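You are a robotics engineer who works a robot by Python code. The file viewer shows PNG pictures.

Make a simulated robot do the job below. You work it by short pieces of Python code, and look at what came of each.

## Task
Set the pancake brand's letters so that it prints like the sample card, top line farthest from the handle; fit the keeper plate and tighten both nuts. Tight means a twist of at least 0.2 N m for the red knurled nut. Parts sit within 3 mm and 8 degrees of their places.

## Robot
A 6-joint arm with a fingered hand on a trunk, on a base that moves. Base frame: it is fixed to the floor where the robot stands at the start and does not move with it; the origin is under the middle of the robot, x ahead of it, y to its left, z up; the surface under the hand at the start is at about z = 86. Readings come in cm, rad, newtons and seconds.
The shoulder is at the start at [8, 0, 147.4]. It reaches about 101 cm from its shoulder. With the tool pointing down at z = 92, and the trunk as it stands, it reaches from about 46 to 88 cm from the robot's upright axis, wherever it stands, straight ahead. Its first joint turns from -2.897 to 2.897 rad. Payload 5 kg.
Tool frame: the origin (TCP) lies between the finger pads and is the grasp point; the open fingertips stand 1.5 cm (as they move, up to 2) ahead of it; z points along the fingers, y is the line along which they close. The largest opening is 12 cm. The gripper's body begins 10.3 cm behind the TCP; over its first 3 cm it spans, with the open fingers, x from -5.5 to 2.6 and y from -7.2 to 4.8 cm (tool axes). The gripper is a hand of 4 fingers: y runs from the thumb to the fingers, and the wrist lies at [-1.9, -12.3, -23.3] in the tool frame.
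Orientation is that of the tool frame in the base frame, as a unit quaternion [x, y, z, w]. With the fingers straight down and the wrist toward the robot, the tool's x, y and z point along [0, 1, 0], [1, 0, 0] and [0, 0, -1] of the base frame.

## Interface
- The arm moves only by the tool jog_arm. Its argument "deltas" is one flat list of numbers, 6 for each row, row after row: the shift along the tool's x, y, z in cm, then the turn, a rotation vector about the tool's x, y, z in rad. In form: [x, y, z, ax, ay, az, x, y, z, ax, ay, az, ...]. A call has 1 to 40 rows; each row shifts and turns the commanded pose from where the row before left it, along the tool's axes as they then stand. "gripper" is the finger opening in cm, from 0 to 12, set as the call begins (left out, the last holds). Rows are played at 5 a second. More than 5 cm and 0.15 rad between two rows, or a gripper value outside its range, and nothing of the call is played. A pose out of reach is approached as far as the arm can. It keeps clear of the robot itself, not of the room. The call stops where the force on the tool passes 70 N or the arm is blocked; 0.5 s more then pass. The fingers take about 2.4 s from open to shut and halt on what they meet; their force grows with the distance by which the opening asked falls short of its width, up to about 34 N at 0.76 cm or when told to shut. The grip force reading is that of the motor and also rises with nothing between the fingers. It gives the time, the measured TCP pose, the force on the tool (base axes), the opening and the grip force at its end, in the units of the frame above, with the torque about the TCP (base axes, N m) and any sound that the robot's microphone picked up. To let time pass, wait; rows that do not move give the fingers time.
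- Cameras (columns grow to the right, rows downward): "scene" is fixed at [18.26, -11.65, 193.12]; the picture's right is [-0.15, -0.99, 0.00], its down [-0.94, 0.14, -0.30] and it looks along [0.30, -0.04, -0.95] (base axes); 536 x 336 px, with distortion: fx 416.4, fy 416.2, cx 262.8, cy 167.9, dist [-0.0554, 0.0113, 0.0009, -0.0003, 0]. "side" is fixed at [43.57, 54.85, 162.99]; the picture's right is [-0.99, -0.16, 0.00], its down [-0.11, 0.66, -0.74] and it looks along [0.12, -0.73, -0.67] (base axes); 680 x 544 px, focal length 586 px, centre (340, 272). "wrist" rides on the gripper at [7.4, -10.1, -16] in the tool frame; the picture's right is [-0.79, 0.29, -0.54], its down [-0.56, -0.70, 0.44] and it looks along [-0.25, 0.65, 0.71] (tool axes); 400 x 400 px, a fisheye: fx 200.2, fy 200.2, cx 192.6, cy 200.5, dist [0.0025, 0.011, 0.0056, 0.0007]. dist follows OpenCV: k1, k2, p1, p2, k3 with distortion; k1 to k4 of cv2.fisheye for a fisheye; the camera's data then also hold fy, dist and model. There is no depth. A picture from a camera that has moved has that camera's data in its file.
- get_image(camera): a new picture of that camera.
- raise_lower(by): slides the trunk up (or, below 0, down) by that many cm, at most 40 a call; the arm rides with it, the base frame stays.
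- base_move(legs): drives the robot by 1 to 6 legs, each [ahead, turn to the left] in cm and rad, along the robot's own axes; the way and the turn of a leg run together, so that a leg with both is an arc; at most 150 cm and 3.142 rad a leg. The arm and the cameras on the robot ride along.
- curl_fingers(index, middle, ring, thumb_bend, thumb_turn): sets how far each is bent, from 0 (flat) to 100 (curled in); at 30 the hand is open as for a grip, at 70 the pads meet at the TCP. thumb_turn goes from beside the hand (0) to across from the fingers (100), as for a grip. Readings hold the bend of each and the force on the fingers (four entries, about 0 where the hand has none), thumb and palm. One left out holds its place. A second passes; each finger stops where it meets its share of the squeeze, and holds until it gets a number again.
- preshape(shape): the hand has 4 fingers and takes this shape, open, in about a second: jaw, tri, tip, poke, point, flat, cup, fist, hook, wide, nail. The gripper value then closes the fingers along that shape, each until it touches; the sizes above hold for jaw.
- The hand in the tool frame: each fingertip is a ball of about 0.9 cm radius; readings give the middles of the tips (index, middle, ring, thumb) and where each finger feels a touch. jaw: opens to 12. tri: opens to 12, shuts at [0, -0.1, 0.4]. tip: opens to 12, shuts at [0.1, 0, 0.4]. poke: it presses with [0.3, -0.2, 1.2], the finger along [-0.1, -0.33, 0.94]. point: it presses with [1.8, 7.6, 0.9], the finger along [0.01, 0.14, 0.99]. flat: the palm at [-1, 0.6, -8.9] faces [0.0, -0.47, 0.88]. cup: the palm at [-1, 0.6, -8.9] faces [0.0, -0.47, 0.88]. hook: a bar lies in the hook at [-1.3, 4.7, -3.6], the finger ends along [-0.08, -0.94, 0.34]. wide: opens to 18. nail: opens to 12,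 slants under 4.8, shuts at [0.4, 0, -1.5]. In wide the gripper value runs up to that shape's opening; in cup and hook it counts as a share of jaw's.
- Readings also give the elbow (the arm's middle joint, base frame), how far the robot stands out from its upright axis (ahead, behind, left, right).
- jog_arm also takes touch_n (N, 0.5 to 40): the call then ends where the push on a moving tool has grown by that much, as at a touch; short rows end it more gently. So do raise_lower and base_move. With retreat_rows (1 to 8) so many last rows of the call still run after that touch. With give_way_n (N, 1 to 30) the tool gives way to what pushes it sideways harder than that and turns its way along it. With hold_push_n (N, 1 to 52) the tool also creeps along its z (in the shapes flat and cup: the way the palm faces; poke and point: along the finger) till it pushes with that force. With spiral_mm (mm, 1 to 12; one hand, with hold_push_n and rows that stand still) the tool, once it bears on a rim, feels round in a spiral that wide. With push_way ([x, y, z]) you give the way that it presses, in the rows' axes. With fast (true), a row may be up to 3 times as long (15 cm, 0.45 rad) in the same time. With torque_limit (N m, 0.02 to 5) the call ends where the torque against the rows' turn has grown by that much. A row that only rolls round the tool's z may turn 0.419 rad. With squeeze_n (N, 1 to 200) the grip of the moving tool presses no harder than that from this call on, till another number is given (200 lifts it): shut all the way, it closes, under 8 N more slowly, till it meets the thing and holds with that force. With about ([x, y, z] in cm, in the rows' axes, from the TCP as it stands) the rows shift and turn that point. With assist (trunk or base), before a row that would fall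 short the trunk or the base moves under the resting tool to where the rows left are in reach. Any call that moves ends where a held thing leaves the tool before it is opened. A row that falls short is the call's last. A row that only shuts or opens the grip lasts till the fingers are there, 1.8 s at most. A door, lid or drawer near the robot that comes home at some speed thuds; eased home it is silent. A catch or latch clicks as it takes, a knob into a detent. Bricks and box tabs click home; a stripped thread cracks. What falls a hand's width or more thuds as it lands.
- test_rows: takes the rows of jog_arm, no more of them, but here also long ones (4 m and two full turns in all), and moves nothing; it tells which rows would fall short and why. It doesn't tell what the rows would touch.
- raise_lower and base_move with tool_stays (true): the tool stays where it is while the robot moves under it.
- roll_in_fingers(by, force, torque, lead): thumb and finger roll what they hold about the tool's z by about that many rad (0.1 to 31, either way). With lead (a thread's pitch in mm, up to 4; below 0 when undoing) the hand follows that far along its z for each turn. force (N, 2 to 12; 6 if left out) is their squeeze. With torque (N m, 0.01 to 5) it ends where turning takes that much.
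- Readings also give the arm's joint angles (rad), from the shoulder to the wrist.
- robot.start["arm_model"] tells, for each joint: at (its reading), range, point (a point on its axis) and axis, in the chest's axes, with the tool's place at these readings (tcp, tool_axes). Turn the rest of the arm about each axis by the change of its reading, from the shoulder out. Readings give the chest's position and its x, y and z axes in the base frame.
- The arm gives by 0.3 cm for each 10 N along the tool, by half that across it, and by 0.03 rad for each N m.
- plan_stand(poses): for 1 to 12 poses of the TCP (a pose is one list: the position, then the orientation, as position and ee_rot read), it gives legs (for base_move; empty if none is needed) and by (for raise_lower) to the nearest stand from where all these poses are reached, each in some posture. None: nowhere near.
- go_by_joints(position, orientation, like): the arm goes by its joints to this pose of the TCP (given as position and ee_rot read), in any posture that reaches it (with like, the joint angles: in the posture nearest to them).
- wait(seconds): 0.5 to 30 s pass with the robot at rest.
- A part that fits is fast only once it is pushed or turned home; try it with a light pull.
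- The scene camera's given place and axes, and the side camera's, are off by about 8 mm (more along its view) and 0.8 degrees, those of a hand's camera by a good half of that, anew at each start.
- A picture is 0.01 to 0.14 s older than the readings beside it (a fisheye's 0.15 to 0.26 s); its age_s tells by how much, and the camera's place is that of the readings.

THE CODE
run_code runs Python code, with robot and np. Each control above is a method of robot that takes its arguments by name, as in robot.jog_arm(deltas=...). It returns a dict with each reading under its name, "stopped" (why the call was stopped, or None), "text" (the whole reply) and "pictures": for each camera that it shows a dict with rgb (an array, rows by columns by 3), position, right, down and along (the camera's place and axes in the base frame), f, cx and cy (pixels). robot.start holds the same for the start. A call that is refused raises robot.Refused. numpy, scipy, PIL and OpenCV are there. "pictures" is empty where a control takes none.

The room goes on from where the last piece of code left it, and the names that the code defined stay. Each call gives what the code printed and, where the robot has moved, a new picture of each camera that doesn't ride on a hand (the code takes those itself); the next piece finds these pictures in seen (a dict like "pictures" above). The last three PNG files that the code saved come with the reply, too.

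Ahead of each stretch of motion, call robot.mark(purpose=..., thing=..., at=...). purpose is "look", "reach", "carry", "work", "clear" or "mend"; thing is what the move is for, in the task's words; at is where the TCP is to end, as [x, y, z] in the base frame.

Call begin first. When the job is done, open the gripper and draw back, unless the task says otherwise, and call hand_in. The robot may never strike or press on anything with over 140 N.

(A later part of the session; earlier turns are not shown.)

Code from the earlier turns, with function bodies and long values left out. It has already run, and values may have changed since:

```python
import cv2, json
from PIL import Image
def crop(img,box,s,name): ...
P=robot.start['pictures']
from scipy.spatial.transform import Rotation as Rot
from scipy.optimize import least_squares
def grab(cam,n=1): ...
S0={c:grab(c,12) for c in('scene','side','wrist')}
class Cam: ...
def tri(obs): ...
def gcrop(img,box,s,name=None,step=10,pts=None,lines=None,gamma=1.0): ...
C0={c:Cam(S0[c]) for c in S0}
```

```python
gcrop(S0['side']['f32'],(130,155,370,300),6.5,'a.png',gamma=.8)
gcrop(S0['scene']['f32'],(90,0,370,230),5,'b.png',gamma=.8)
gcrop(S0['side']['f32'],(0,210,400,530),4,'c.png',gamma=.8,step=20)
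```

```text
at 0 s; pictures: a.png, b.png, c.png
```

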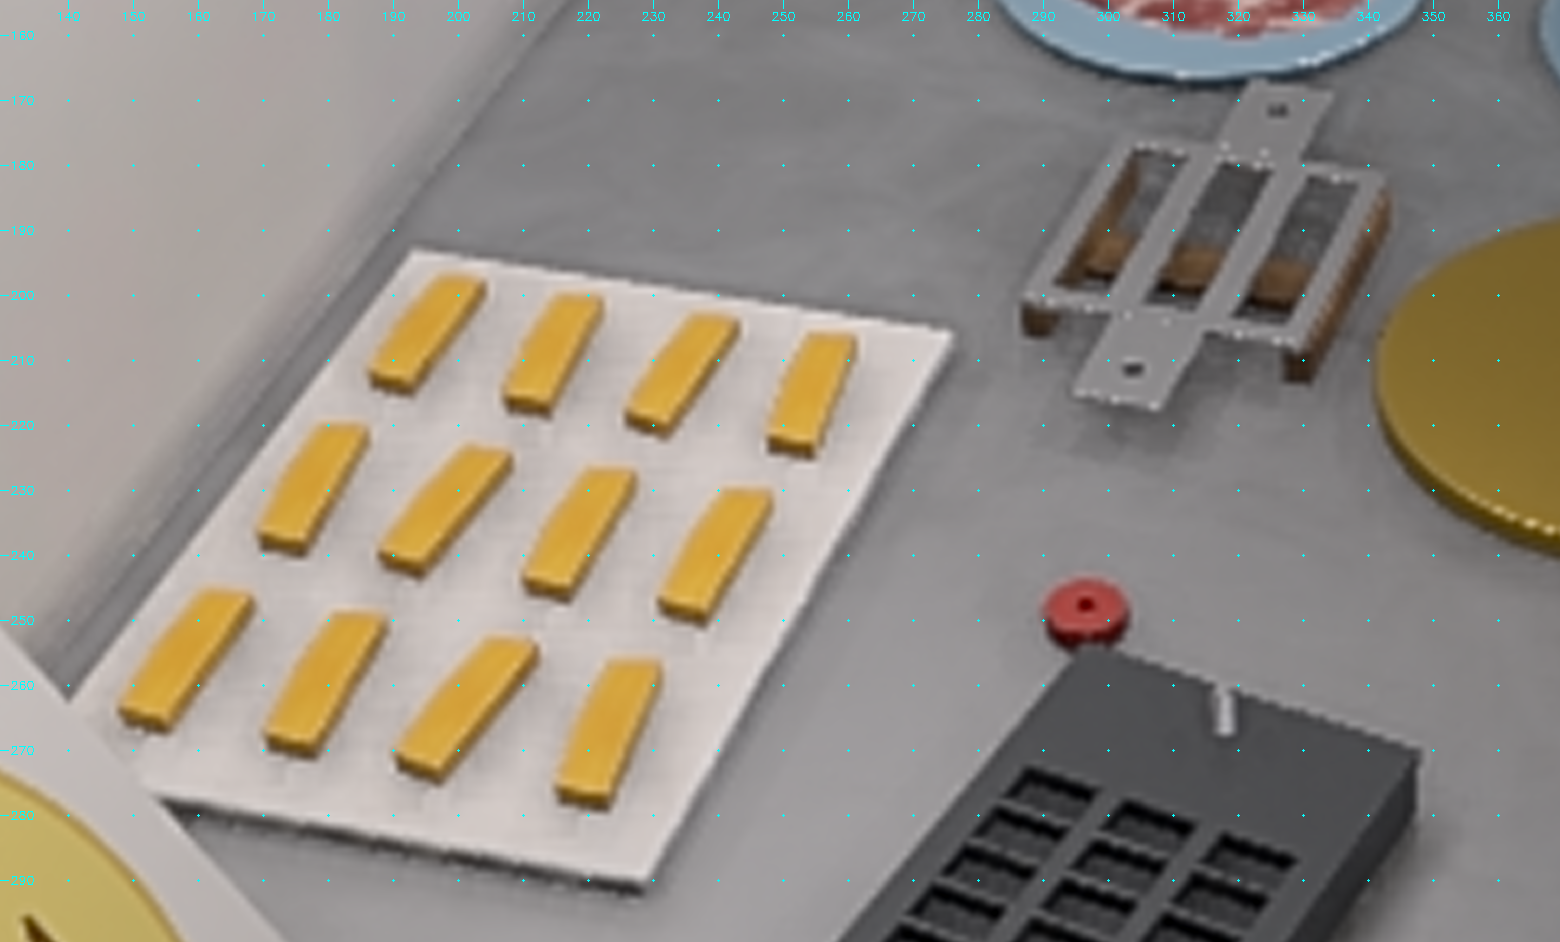

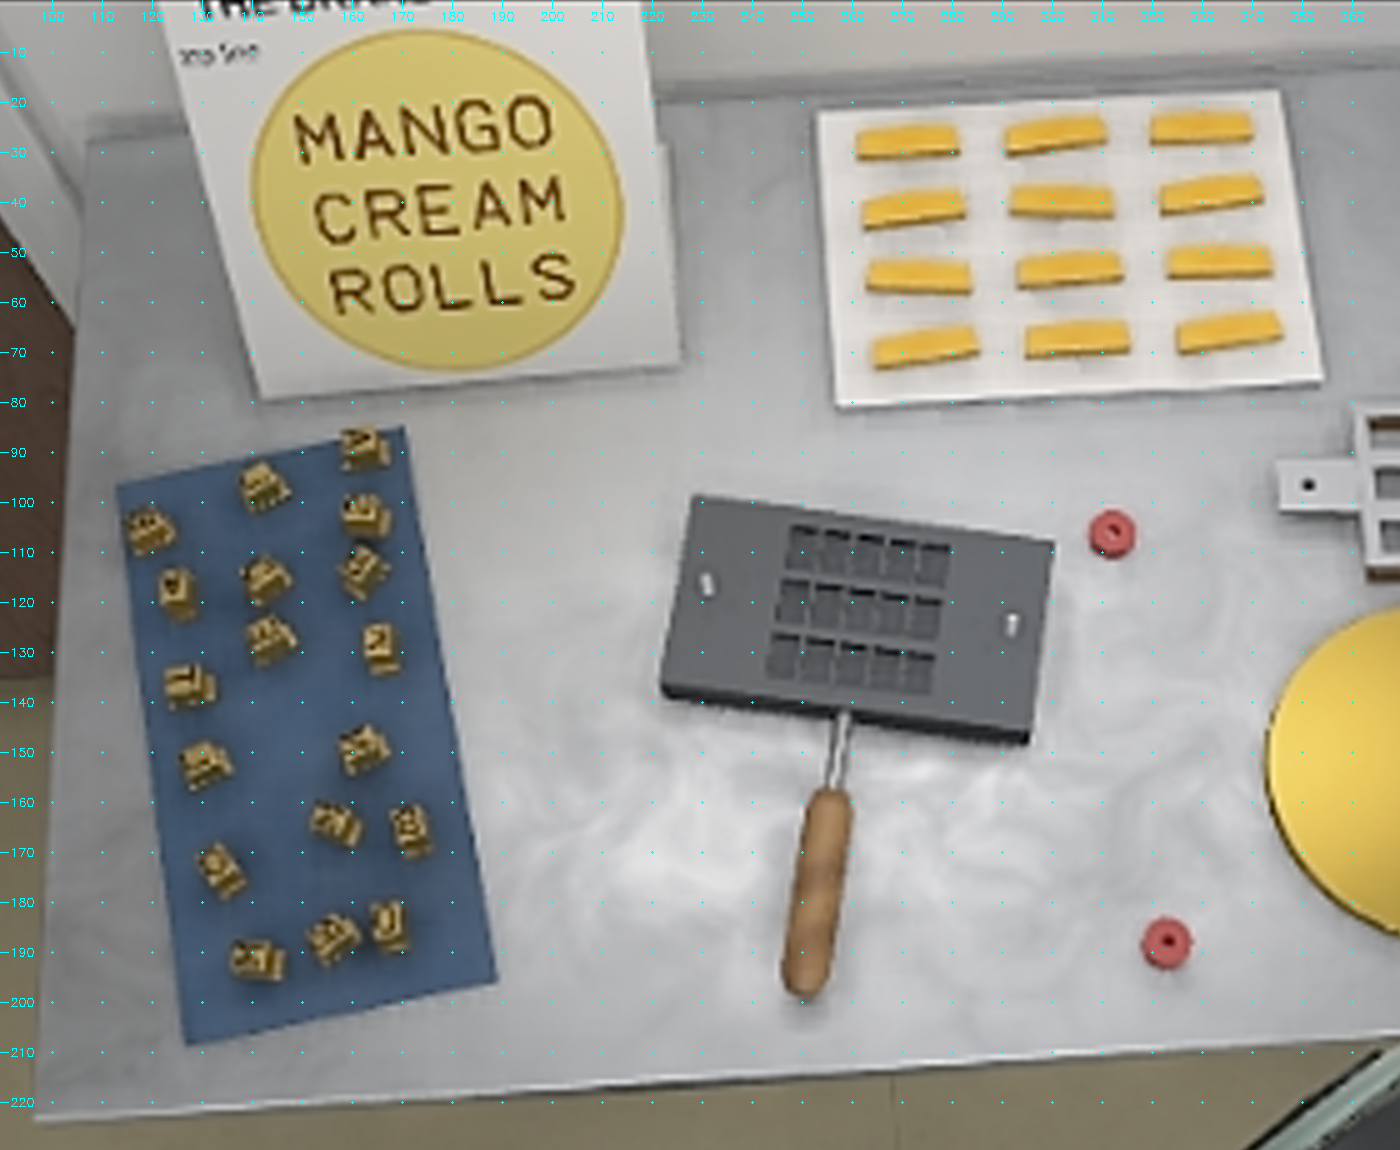

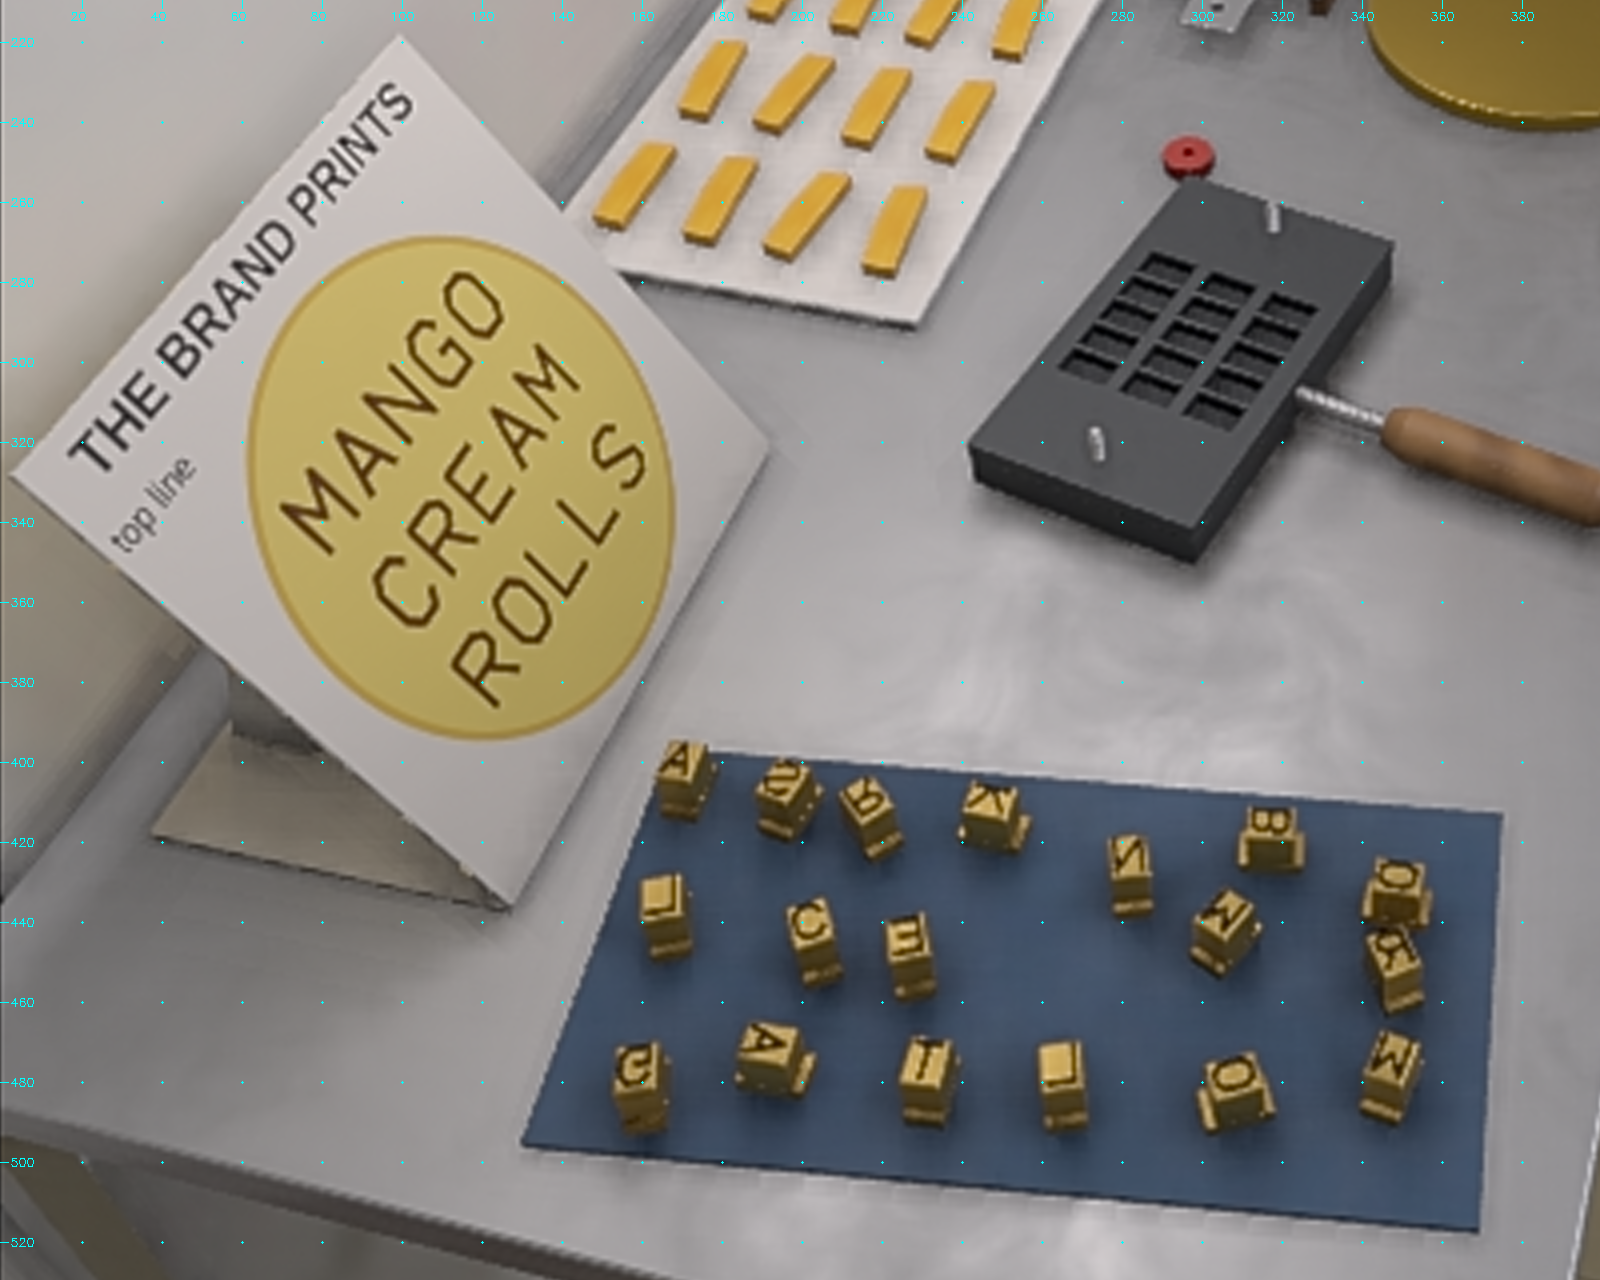

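```python
def px(box,s,d): return {k:((v[0]+.5)/s-.5+box[0],(v[1]+.5)/s-.5+box[1]) for k,v in d.items()}
O={'side':{},'scene':{},'wrist':{}}
O['side'].update(px((230,235),8,dict(bNR=(949,285),bNL=(548,858),bFL=(96,689),n1=(537,104),n2=(1460,241),sR=(705,207),sL=(350,660))))
O['side'].update(px((130,155),6.5,dict(kL=(1133,369),kR=(1278,110),tFR=(413,251),tNR=(955,332),tNL=(642,882))))
O['side'].update(px((0,210),4,dict(mFL=(522,1143),mNL=(1478,1231),mNR=(1503,814),cBL=(511,905),cBR=(771,442),cTR=(400,35),cTL=(11,472))))
O['scene'].update(px((210,70),7,dict(bFL=(131,202),bFR=(638,268),bNR=(602,535),bNL=(85,468),n1=(718,254),n2=(796,827),kL=(992,188),kR=(1400,181),sL=(148,318),sR=(577,375))))
O['scene'].update(px((90,0),5,dict(tFL=(818,113),tFR=(1279,91),tNR=(1323,379),tNL=(838,406),mFL=(116,486),mFR=(405,425),mNR=(497,981),mNL=(186,1046),cBL=(262,398),cBR=(681,363))))
O['wrist'].update(px((0,95),8,dict(bFL=(306,184),bFR=(559,560),bNR=(272,738),bNL=(29,299),n1=(655,633),n2=(141,1176),kL=(936,794),kR=(1322,1116),sL=(183,242),sR=(389,565),tNL=(556,267),tFL=(882,81),tFR=(1341,451),tNR=(1089,722))))
O['wrist'].update(px((0,0),3,dict(cTL=(170,57),cTR=(304,136),cBR=(181,327),cBL=(68,232),mFR=(84,272))))
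names=sorted({k for c in O for k in O[c]})
X0={k:tri([(C0[c],np.array(O[c][k])) for c in O if k in O[c]])[0] for k in names}
cams=['side','scene','wrist']
sig={'side':[.5,.5,.8,.008,.008,.008],'scene':[.5,.5,.8,.008,.008,.008],'wrist':[.3,.3,.4,.005,.005,.005]}
def res(p):
    r=[];X=dict(zip(names,p[18:].reshape(-1,3)))
    for i,c in enumerate(cams):
        d=p[6*i:6*i+6]; cam=C0[c].adj(d); r+=list(d/np.array(sig[c]))
        for k,uv in O[c].items(): r+=list((cam.proj(X[k])-uv)/.35)
    for grp in (['bFL','bFR','bNR','bNL'],['mFL','mFR','mNL','mNR'],['n1','n2'],['kL','kR'],['tFL','tFR','tNL','tNR'],['sL','sR'],['cBL','cBR']):
        z=np.array([X[k][2] for k in grp]); r+=list((z-z.mean())/.03)
    return np.array(r)
sol=least_squares(res,np.r_[np.zeros(18),np.ravel([X0[k] for k in names])],loss='soft_l1')
print(sol.cost,np.round(sol.x[:18].reshape(3,6),3))
XA=dict(zip(names,sol.x[18:].reshape(-1,3)))
C1={c:C0[c].adj(sol.x[6*i:6*i+6]) for i,c in enumerate(cams)}
for k in names: print(k,np.round(XA[k],2),np.round(X0[k],2),[ (c,np.round(C1[c].proj(XA[k])-O[c][k],1).tolist()) for c in cams if k in O[c]])
for a,b in [('bFL','bFR'),('bNL','bNR'),('bFL','bNL'),('bFR','bNR'),('sL','sR'),('kL','kR')]: print(a,b,np.linalg.norm(XA[a]-XA[b]),np.degrees(np.arctan2(*(XA[a]-XA[b])[[1,0]])))
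```

```text
16.384455508816053 [[-8.00e-03  1.05e-01 -7.97e-01 -1.00e-03  5.00e-03  1.00e-03]
 [ 3.91e-01  4.70e-02  1.13e+00 -5.00e-03  2.00e-03  4.00e-03]
 [ 1.80e-02 -5.70e-02 -8.10e-02 -3.00e-03 -2.00e-03 -5.00e-03]]
bFL [ 71.19 -10.58  88.6 ] [ 71.69 -10.28  88.96] [('side', [-0.2, 0.0]), ('scene', [0.0, 0.2]), ('wrist', [0.0, 0.3])]
bFR [ 65.48 -29.66  88.59] [ 66.41 -29.33  88.06] [('scene', [-0.3, 0.1]), ('wrist', [0.2, 0.2])]
bNL [60.46 -7.45 88.59] [60.94 -7.18 88.89] [('side', [-0.1, -0.0]), ('scene', [-0.0, -0.2]), ('wrist', [-0.2, 0.3])]
bNR [ 54.79 -26.59  88.58] [ 55.37 -26.44  88.55] [('side', [0.0, -0.1]), ('scene', [0.6, -0.1]), ('wrist', [-0.6, -0.7])]
cBL [82.04 13.08 86.82] [82.46 13.33 87.33] [('side', [-0.1, -0.1]), ('scene', [-0.1, -0.1]), ('wrist', [-0.6, 0.4])]
cBR [ 80.52 -10.89  86.82] [ 81.04 -10.6   87.17] [('side', [-0.1, -0.0]), ('scene', [0.0, 0.0]), ('wrist', [-0.1, 0.2])]
cTL [ 94.14  12.15 107.44] [ 94.3   11.99 107.63] [('side', [0.1, 0.1]), ('wrist', [0.2, -0.2])]
cTR [ 92.47 -11.66 107.41] [ 92.78 -11.72 107.56] [('side', [-0.0, -0.0]), ('wrist', [-0.0, 0.0])]
kL [ 67.1  -44.34  88.04] [ 67.75 -44.22  88.11] [('side', [0.0, 0.0]), ('scene', [-0.1, 0.1]), ('wrist', [0.2, -0.0])]
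kR [ 65.1  -60.65  88.04] [ 65.84 -60.69  87.95] [('side', [0.1, -0.0]), ('scene', [-0.0, -0.1]), ('wrist', [0.0, 0.0])]
mFL [77.88 21.65 86.49] [77.37 22.16 88.69] [('side', [-0.0, 0.1]), ('scene', [0.2, -0.0])]
mFR [79.14  5.13 86.49] [80.5   6.26 85.67] [('scene', [0.0, 0.1]), ('wrist', [0.1, -0.1])]
mNL [45.06 19.45 86.48] [45.29 19.81 88.12] [('side', [0.0, -0.1]), ('scene', [-0.2, -0.1])]
mNR [46.1   3.05 86.49] [46.44  3.6  87.81] [('side', [0.0, 0.1]), ('scene', [0.1, -0.1])]
n1 [ 66.34 -33.28  87.08] [ 66.93 -33.09  87.21] [('side', [0.0, 0.0]), ('scene', [0.0, -0.1]), ('wrist', [-0.0, -0.0])]
n2 [ 42.83 -31.81  87.08] [ 43.37 -31.66  87.27] [('side', [0.1, 0.0]), ('scene', [0.1, 0.1]), ('wrist', [0.1, -0.2])]
sL [ 65.37 -10.69  90.38] [ 65.86 -10.46  90.47] [('side', [0.1, 0.1]), ('scene', [0.2, 0.1]), ('wrist', [0.1, -1.2])]
sR [ 60.66 -26.38  90.38] [ 61.21 -26.17  90.54] [('side', [-0.1, -0.0]), ('scene', [-0.0, -0.0]), ('wrist', [-0.1, 0.2])]
tFL [ 96.2 -21.   86.8] [ 98.08 -20.36  85.97] [('scene', [-0.2, -0.0]), ('wrist', [0.1, 0.3])]
tFR [ 93.81 -48.74  86.79] [ 94.68 -48.68  86.79] [('side', [0.1, -0.0]), ('scene', [-0.1, -0.2]), ('wrist', [-0.0, -0.0])]
tNL [ 76.47 -19.35  86.79] [ 77.05 -19.1   87.  ] [('side', [0.0, -0.1]), ('scene', [-0.0, -0.0]), ('wrist', [-0.1, -0.0])]
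tNR [ 73.95 -47.03  86.8 ] [ 74.67 -46.91  86.89] [('side', [-0.2, 0.1]), ('scene', [0.1, 0.5]), ('wrist', [0.1, -0.1])]
bFL bFR 19.911486001005947 73.33551263708726
bNL bNR 19.966783942728863 73.49077365118993
bFL bNL 11.177564491700176 -16.267097186823637
bFR bNR 11.123991193952547 -15.980746532182962
sL sR 16.382453338277777 73.28835374433326
kL kR 16.434089831041536 83.02014303934355
at 0 s; pictures: none, as the robot has not moved
```

```python
def ortho(cam,img,c,yaw,z,w,h,s=50,gamma=1.0,grid=1.0,name=None,interp=cv2.INTER_CUBIC):
    # picture up = direction yaw, picture right = yaw-90deg ; w,h in cm
    a=(np.arange(int(w*s))+.5)/s-w/2; b=h/2-(np.arange(int(h*s))+.5)/s
    A,B=np.meshgrid(a,b); up=np.array([np.cos(yaw),np.sin(yaw)]); rt=np.array([np.sin(yaw),-np.cos(yaw)])
    X=np.stack([c[0]+A*rt[0]+B*up[0],c[1]+A*rt[1]+B*up[1],np.full_like(A,z)],-1)
    uv=cam.proj(X).astype(np.float32)
    src=np.clip(255*(np.asarray(img,np.float32)/255)**gamma,0,255).astype(np.float32)
    im=np.clip(cv2.remap(src,uv[...,0],uv[...,1],interp),0,255).astype(np.uint8)
    if grid:
        for x in np.arange(-np.floor(w/2/grid),np.floor(w/2/grid)+.1)*grid:
            for y in np.arange(-np.floor(h/2/grid),np.floor(h/2/grid)+.1)*grid:
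                cv2.circle(im,(int((x+w/2)*s),int((h/2-y)*s)),2 if (x==0 and y==0) else 1,(0,255,255),-1)
    if name: Image.fromarray(im).save(name)
    return im
bc=np.mean([XA[k] for k in('bFL','bFR','bNL','bNR')],0); byaw=np.radians(73.4-90)
print(bc)
ims=[ortho(C1[c],S0[c]['f32'],bc,byaw,88.6,22,13,60,gamma=.6) for c in('side','scene')]
Image.fromarray(np.vstack(ims)).save('a.png')
ortho(C1['side'],S0['side']['f32'],(62,12.5),-np.pi/2,88.7,36,19,45,gamma=.8,name='b.png')
ortho(C1['scene'],S0['scene']['f32'],(62,12.5),-np.pi/2,88.7,36,19,45,gamma=.8,name='c.png')
```

```text
[ 62.98251729 -18.57112362  88.58985049]
at 0 s; pictures: a.png, b.png, c.png
```

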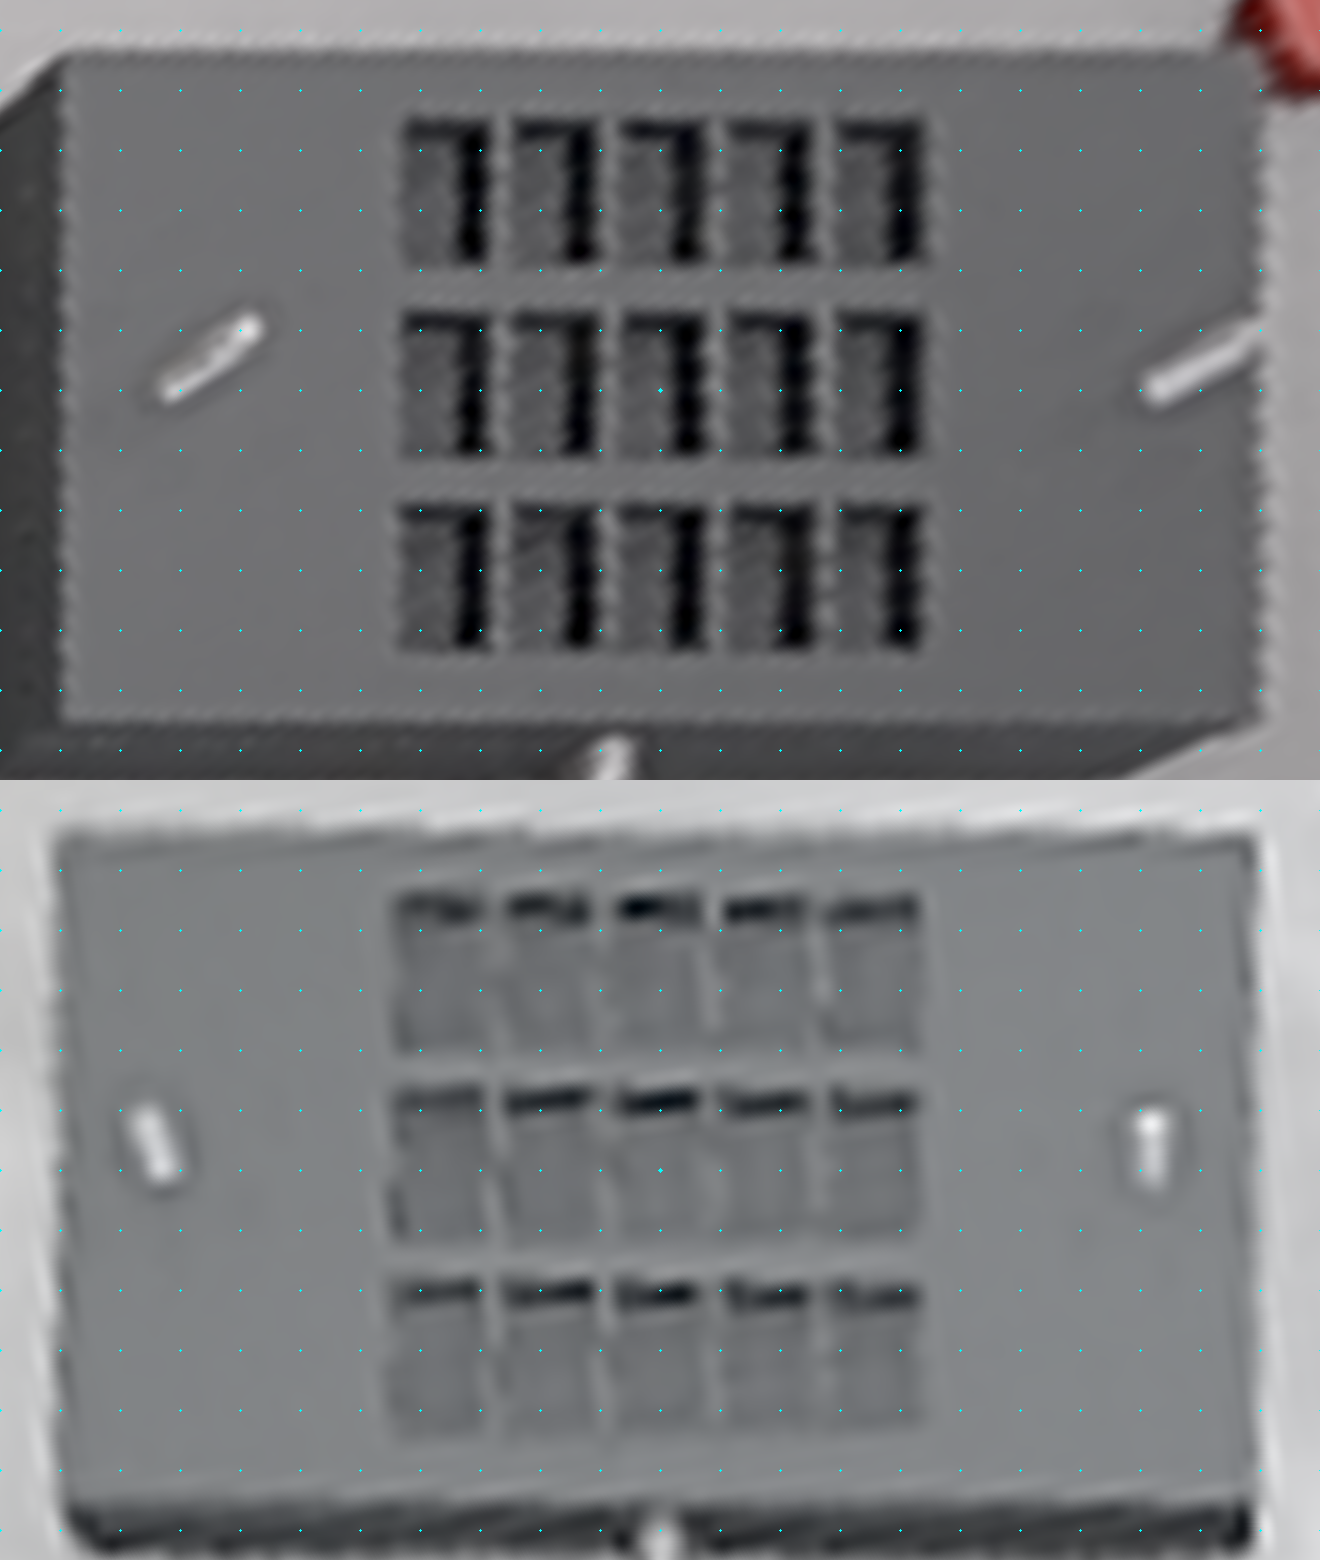

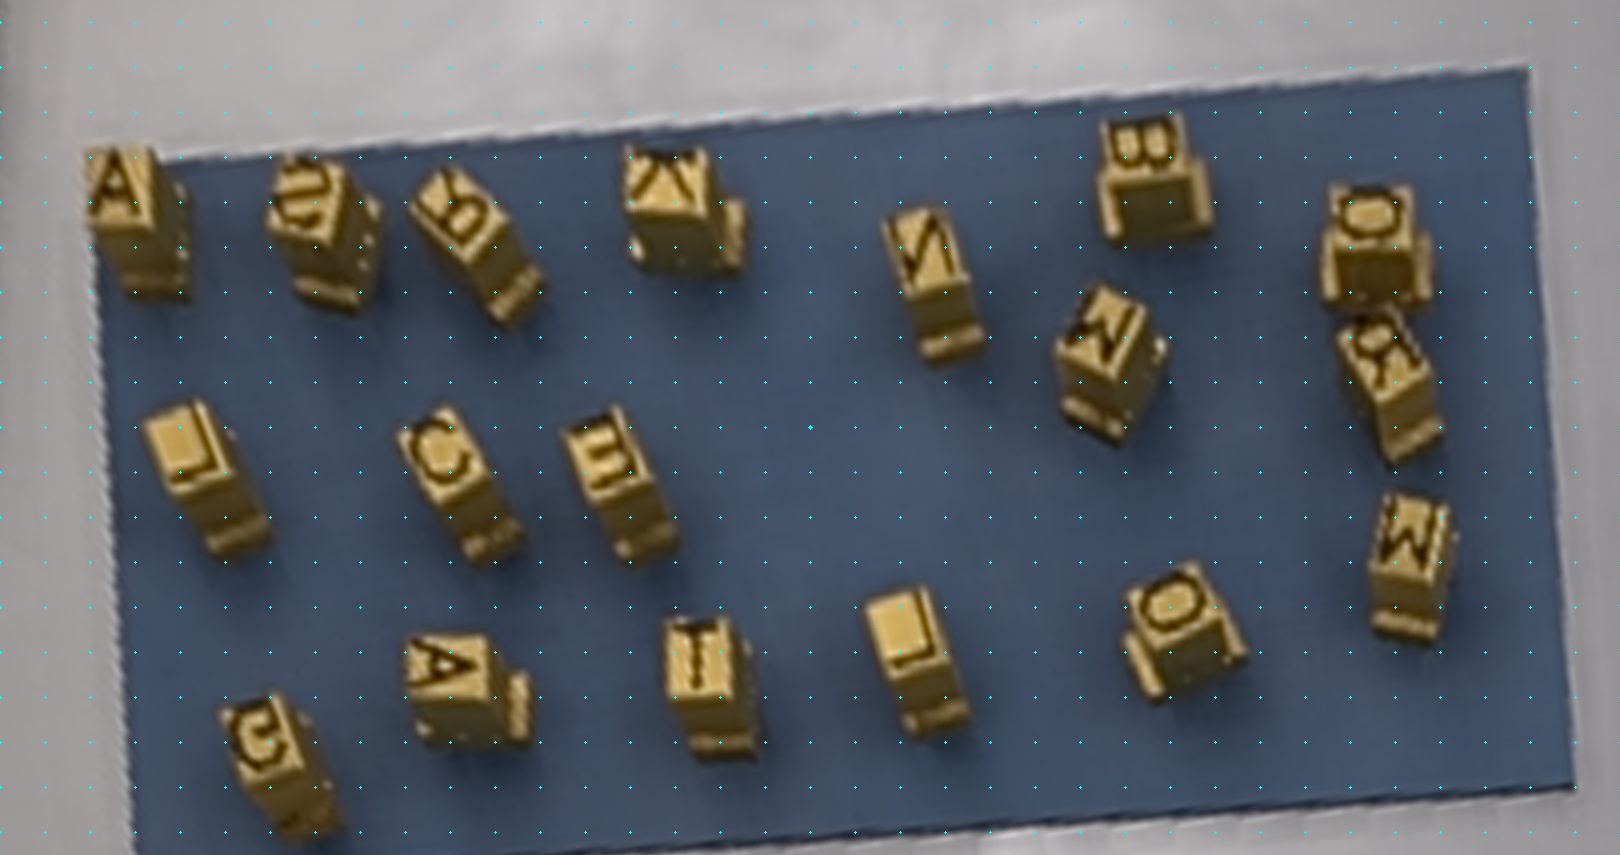

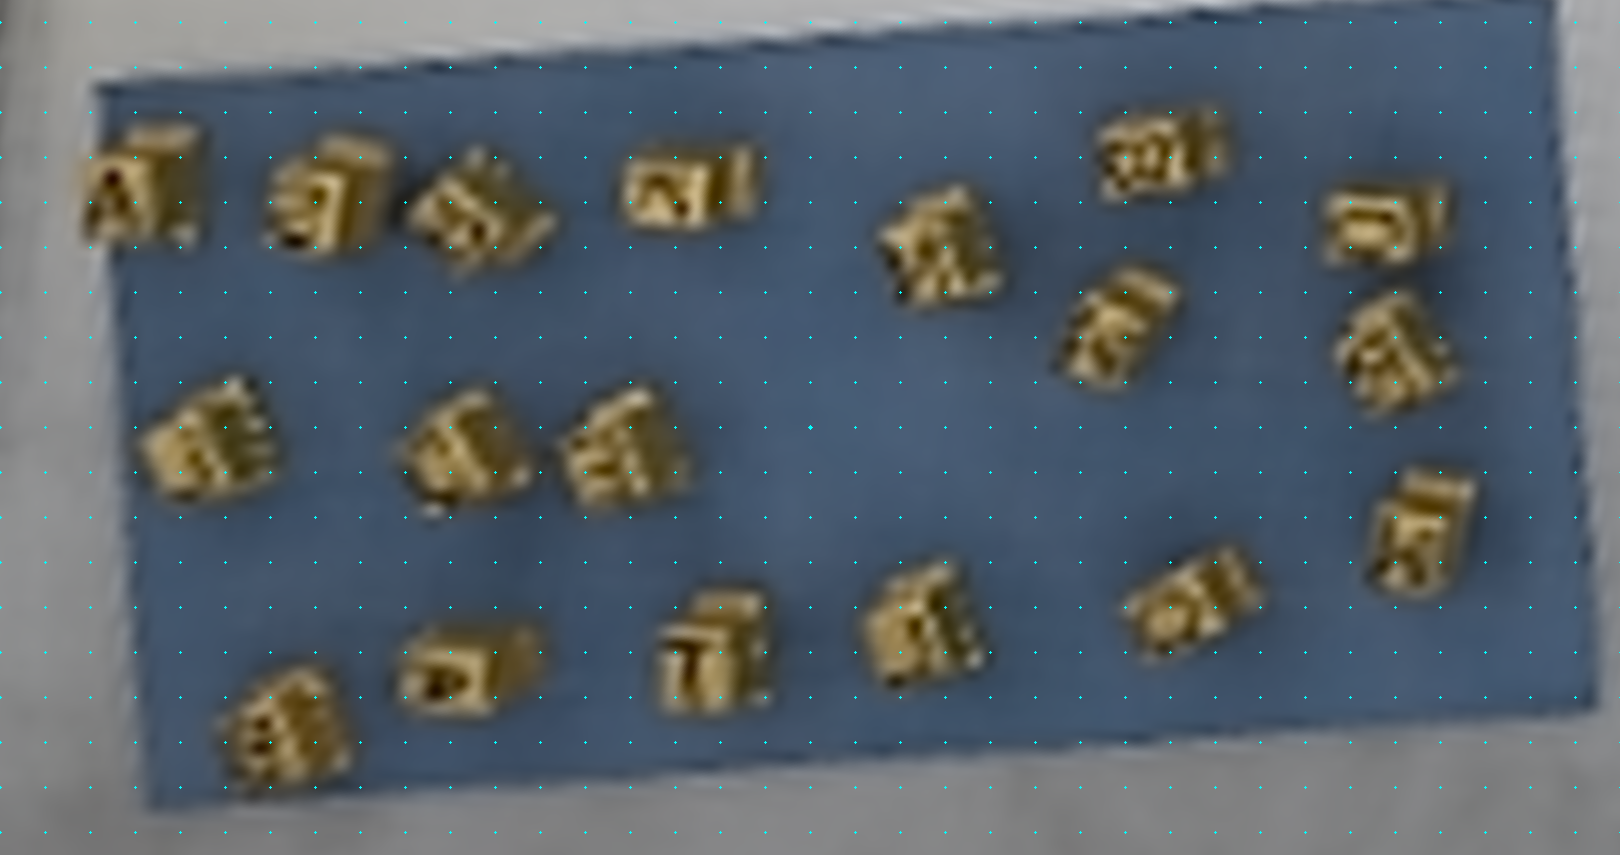

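```python
import time
AM=robot.start['arm_model']
Q0=np.array(AM['at']);PT=np.array(AM['point']);AX=np.array(AM['axis']);RG=np.array(AM['range'])
CH=np.array([0,-0.09,147.35])
J=[0,1,3,4,5,6]
def fk(q,ch=CH,allp=False):
    R=np.eye(3);t=np.zeros(3);pts=[]
    for j in J:
        pts.append(R@PT[j]+t+ch)
        Rj=Rot.from_rotvec(AX[j]/np.linalg.norm(AX[j])*(q[j]-Q0[j])).as_matrix()
        t=t+R@(PT[j]-Rj@PT[j]);R=R@Rj
    p=R@np.array(AM['tcp'])+t+ch; Rt=R@np.array(AM['tool_axes']).T
    return (p,Rt,pts) if allp else (p,Rt)
def Rdown(yaw): # tool y points along yaw
    y=np.array([np.cos(yaw),np.sin(yaw),0]);z=np.array([0,0,-1.]);return np.stack([np.cross(y,z),y,z],1)
def ik(p,R,q0,ch=CH):
    def f(x):
        q=np.zeros(7);q[J]=x;pp,RR=fk(q,ch);return np.r_[pp-p,30*Rot.from_matrix(RR@R.T).as_rotvec()]
    s=least_squares(f,np.clip(np.array(q0)[J],RG[J,0]+1e-3,RG[J,1]-1e-3),bounds=(RG[J,0],RG[J,1]),max_nfev=60)
    q=np.zeros(7);q[J]=s.x;return q,np.linalg.norm(s.fun)
for nm,p in [('brand',(63,-18.6,89)),('matfar',(76,13,88)),('matmid',(62,12,88)),('matnear',(49,10,88))]:
    print(nm)
    q,e=ik(np.array(p),Rdown(0),[0,0.6,0,1.0,0,-1.0,0]);qs=q
    for sgn in(1,-1):
        q=qs
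        for a in range(0,200,20):
            q,e=ik(np.array(p),Rdown(np.radians(sgn*a)),q); print('  ',sgn*a,np.round(q[J],2),round(e,2),np.round(fk(q,allp=True)[2][2],0))
```

```text
brand
   0 [ 0.45  0.24  1.55  0.28 -1.21 -0.47] 0.0 [ 20.  -6. 109.]
   20 [ 0.51  0.32  1.44  0.49 -1.33 -0.87] 0.0 [ 22.  -8. 110.]
   40 [ 0.54  0.43  1.27  0.61 -1.47 -1.23] 0.0 [ 25. -10. 112.]
   60 [ 0.54  0.55  1.06  0.65 -1.61 -1.56] 0.0 [ 29. -13. 115.]
   80 [ 0.51  0.71  0.78  0.61 -1.71 -1.89] 0.0 [ 34. -15. 119.]
   100 [ 0.47  0.96  0.27  0.5  -1.65 -2.29] 0.0 [ 40. -16. 127.]
   120 [ 0.42  1.    0.21  0.36 -1.71 -2.56] 1.64 [ 41. -15. 129.]
   140 [ 0.36  1.01  0.21  0.2  -1.78 -2.82] 2.56 [ 42. -13. 129.]
   160 [ 0.28  1.    0.24  0.04 -1.82 -3.  ] 3.7 [ 43. -10. 129.]
   180 [ 0.15  1.07  0.03 -0.15 -1.69 -3.  ] 9.75 [ 45.  -6. 131.]
   0 [ 0.45  0.24  1.55  0.28 -1.21 -0.47] 0.0 [ 20.  -6. 109.]
   -20 [ 0.36  0.2   1.61  0.01 -1.16 -0.01] 0.0 [ 19.  -4. 108.]
   -40 [ 0.27  0.2   1.6  -0.27 -1.21  0.45] 0.0 [ 20.  -3. 108.]
   -60 [ 0.19  0.25  1.53 -0.49 -1.35  0.86] 0.0 [ 22.  -3. 109.]
   -80 [ 0.13  0.34  1.4  -0.61 -1.53  1.22] 0.0 [ 25.  -2. 110.]
   -100 [ 0.11  0.45  1.22 -0.65 -1.7   1.56] 0.0 [ 29.  -2. 112.]
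   -120 [ 0.12  0.59  1.   -0.61 -1.82  1.89] 0.0 [ 34.  -3. 116.]
   -140 [ 0.14  0.75  0.7  -0.49 -1.88  2.25] 0.0 [ 38.  -4. 120.]
   -160 [ 0.19  0.99  0.21 -0.32 -1.76  2.63] 0.43 [ 44.  -7. 128.]
   -180 [ 0.24  1.01  0.21 -0.15 -1.8   2.9 ] 1.93 [ 43.  -9. 129.]
matfar
   0 [-0.2   0.49  1.13 -0.14 -0.99  0.24] 0.0 [ 30.   4. 113.]
   20 [-0.12  0.52  1.09  0.16 -0.98 -0.27] 0.0 [ 31.   3. 114.]
   40 [-0.06  0.6   0.96  0.43 -1.05 -0.76] 0.0 [ 34.   2. 116.]
   60 [-0.02  0.75  0.68  0.6  -1.13 -1.21] 0.0 [ 38.   1. 120.]
   80 [-0.01  0.98  0.21  0.7  -1.13 -1.67] 1.32 [ 44.   0. 128.]
   100 [-0.02  1.    0.21  0.65 -1.29 -1.92] 4.2 [ 44.   1. 129.]
   120 [-0.05  1.02  0.21  0.56 -1.42 -2.17] 6.77 [ 45.   2. 129.]
   140 [-0.09  1.04  0.21  0.44 -1.53 -2.43] 8.81 [ 45.   3. 130.]
   160 [-0.13  1.05  0.21  0.29 -1.62 -2.7 ] 10.15 [ 45.   5. 131.]
   180 [-0.18  1.06  0.21  0.11 -1.67 -2.98] 10.66 [ 45.   7. 131.]
   0 [-0.2   0.49  1.13 -0.14 -0.99  0.24] 0.0 [ 30.   4. 113.]
   -20 [-0.27  0.53  1.08 -0.41 -1.09  0.71] 0.0 [ 31.   6. 114.]
   -40 [-0.33  0.62  0.92 -0.58 -1.22  1.14] 0.0 [ 33.   9. 116.]
   -60 [-0.36  0.79  0.59 -0.66 -1.32  1.56] 0.0 [ 38.  11. 121.]
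   -80 [-0.37  0.99  0.21 -0.64 -1.35  1.95] 1.88 [ 42.  13. 128.]
   -100 [-0.35  1.01  0.21 -0.54 -1.48  2.2 ] 4.72 [ 42.  13. 129.]
   -120 [-0.32  1.03  0.21 -0.41 -1.58  2.46] 7.2 [ 43.  12. 130.]
   -140 [-0.29  1.04  0.21 -0.25 -1.65  2.73] 9.12 [ 44.  10. 130.]
   -160 [-0.23  1.05  0.21 -0.07 -1.68  3.  ] 10.32 [ 44.   9. 131.]
   -180 [-0.12  1.1   0.11  0.12 -1.62  3.  ] 13.37 [ 46.   5. 132.]
matmid
   0 [-0.24  0.13  1.67 -0.15 -1.17  0.25] 0.0 [ 17.   2. 107.]
   20 [-0.14  0.14  1.65  0.14 -1.16 -0.22] 0.0 [ 17.   1. 108.]
   40 [-0.06  0.2   1.58  0.39 -1.25 -0.66] 0.0 [ 20.   1. 108.]
   60 [-0.01  0.29  1.45  0.55 -1.4  -1.04] 0.0 [ 23.   0. 109.]
   80 [ 0.01  0.4   1.28  0.64 -1.56 -1.37] 0.0 [ 28.  -0. 111.]
   100 [-0.01  0.53  1.07  0.64 -1.69 -1.69] 0.0 [ 32.   0. 114.]
   120 [-0.04  0.67  0.82  0.58 -1.79 -2.01] 0.0 [ 36.   1. 118.]
   140 [-0.09  0.83  0.51  0.45 -1.81 -2.35] 0.0 [ 41.   3. 123.]
   160 [-0.15  0.98  0.21  0.3  -1.75 -2.68] 0.69 [ 44.   5. 128.]
   180 [-0.21  0.99  0.21  0.13 -1.8  -2.94] 1.24 [ 43.   7. 128.]
   0 [-0.24  0.13  1.67 -0.15 -1.17  0.25] 0.0 [ 17.   2. 107.]
   -20 [-0.33  0.16  1.63 -0.41 -1.28  0.7 ] 0.0 [ 18.   3. 108.]
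   -40 [-0.4   0.23  1.53 -0.57 -1.46  1.08] 0.0 [ 20.   5. 109.]
   -60 [-0.44  0.33  1.39 -0.64 -1.64  1.41] 0.0 [ 23.   7. 110.]
   -80 [-0.45  0.45  1.2  -0.64 -1.8   1.74] 0.0 [ 27.   9. 112.]
   -100 [-0.42  0.58  0.98 -0.55 -1.91  2.07] 0.0 [ 31.  10. 115.]
   -120 [-0.39  0.72  0.72 -0.41 -1.95  2.43] 0.0 [ 36.  11. 119.]
   -140 [-0.33  0.93  0.31 -0.23 -1.84  2.78] 0.0 [ 41.  11. 126.]
   -160 [-0.26  0.94  0.3  -0.05 -1.87  3.  ] 1.91 [ 42.   9. 127.]
   -180 [-0.13  1.06  0.03  0.13 -1.71  3.  ] 8.63 [ 45.   5. 131.]
matnear
   0 [-0.28 -0.19  2.01 -0.18 -1.2   0.29] 0.0 [  4.  -1. 107.]
   20 [-0.13 -0.18  2.    0.14 -1.19 -0.23] 0.0 [  5.  -1. 107.]
   40 [-0.02 -0.12  1.95  0.4  -1.32 -0.68] 0.0 [  7.  -0. 106.]
   60 [ 0.04 -0.03  1.85  0.56 -1.5  -1.04] 0.0 [ 11.  -0. 107.]
   80 [ 0.06  0.08  1.73  0.65 -1.69 -1.33] 0.0 [ 15.  -0. 107.]
   100 [ 0.04  0.18  1.6   0.66 -1.87 -1.61] 0.0 [ 19.  -0. 108.]
   120 [-0.01  0.27  1.47  0.62 -2.01 -1.89] 0.28 [ 23.   0. 109.]
   140 [-0.08  0.35  1.28  0.51 -2.01 -2.2 ] 3.94 [ 26.   1. 111.]
   160 [-0.15  0.54  0.9   0.34 -2.01 -2.56] 6.19 [ 32.   4. 114.]
   180 [-0.23  0.72  0.57  0.15 -2.01 -2.89] 6.68 [ 37.   7. 119.]
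   0 [-0.28 -0.19  2.01 -0.18 -1.2   0.29] 0.0 [  4.  -1. 107.]
   -20 [-0.41 -0.16  1.98 -0.44 -1.35  0.75] 0.0 [  6.  -1. 107.]
   -40 [-0.5  -0.08  1.9  -0.59 -1.56  1.12] 0.0 [  9.   0. 106.]
   -60 [-0.54  0.02  1.8  -0.66 -1.78  1.43] 0.0 [ 12.   2. 107.]
   -80 [-0.53  0.13  1.67 -0.66 -1.97  1.72] 0.0 [ 16.   4. 107.]
   -100 [-0.49  0.2   1.52 -0.58 -2.01  2.04] 3.2 [ 18.   5. 108.]
   -120 [-0.43  0.3   1.31 -0.44 -2.01  2.39] 6.52 [ 22.   6. 110.]
   -140 [-0.37  0.65  0.67 -0.22 -2.01  2.81] 7.64 [ 34.  10. 117.]
   -160 [-0.27  0.74  0.52 -0.05 -2.01  3.  ] 7.48 [ 37.   8. 120.]
   -180 [-0.12  0.77  0.45  0.1  -2.01  3.  ] 11.59 [ 39.   4. 121.]
at 0 s; pictures: none, as the robot has not moved
```

```python
LOG=[]
ST={'r':robot.start}
def upd(r,show=True,keys=('time_s','position','ee_rot','ft_force','moment','opening','grasp_force','fingertips','finger forces','bend')):
    ST['r']=r; LOG.append({k:v for k,v in r.items() if k!='pictures'})
    if show:
        print('stopped:',r['stopped']); print({k:r[k] for k in keys if k in r})
        extra=[k for k in r if k not in robot.start and k not in keys]
        if extra: print({k:r[k] for k in extra})
    return r
def pose(r=None):
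    r=r or ST['r']; return np.array(r['position'],float),Rot.from_quat(r['ee_rot']).as_matrix()
robot.mark(purpose='reach',thing='letter',at=[60,16,95])
r=upd(robot.preshape(shape='nail'))
print(r['text'])
W=grab('wrist',6); Sd=grab('side',6)
gcrop(W['f32'],(130,130,330,340),6,'a.png',gamma=.7)
gcrop(Sd['f32'],(340,0,470,90),9,'b.png',gamma=.7)
```

```text
stopped: None
{'time_s': 0.9, 'position': [49.72, -55.62, 117.08], 'ee_rot': [0.707, 0.707, -0.001, 0.0], 'ft_force': [-0.3, 0.6, -0.5], 'moment': [0.01, 0.03, 0.01], 'opening': 11.61, 'grasp_force': 0.0, 'fingertips': [[0.06, 6.39, 0.47], [-1.14, -0.37, -4.99], [-3.24, -0.94, -6.34], [-0.08, -6.93, 0.25]], 'finger forces': [0.0, 0.0, 0.0, 0.0, 0.0, 0.0], 'bend': [32.0, 90.0, 94.0, 30.0, 97.0]}
time_s: 0.9
position: [49.72, -55.62, 117.08]
ee_rot: [0.707, 0.707, -0.001, 0.0]
ft_force: [-0.3, 0.6, -0.5]
moment: [0.01, 0.03, 0.01]
opening: 11.61
grasp_force: 0.0
shape: nail
bend: [32.0, 90.0, 94.0, 30.0, 97.0]
finger forces: [0.0, 0.0, 0.0, 0.0, 0.0, 0.0]
fingertips: [[0.06, 6.39, 0.47], [-1.14, -0.37, -4.99], [-3.24, -0.94, -6.34], [-0.08, -6.93, 0.25]]
joint angles: [1.098, 0.894, 0.0, 1.264, 0.579, -1.785, -0.862]
elbow: [23.65, -30.58, 125.04]
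trunk travel left (down, up): [-75.3, 8.7]
robot x, y, heading: [0.27, 0.62, 0.001]
stands out: [57.3, 29.6, 33.8, 63.0]
chest position: [-0.01, -0.09, 147.35]
chest axes: [[1.0, 0.0, 0.0], [0.0, 1.0, 0.0002], [0.0, -0.0002, 1.0]]
at 1 s; pictures: scene, side, a.png, b.png
```

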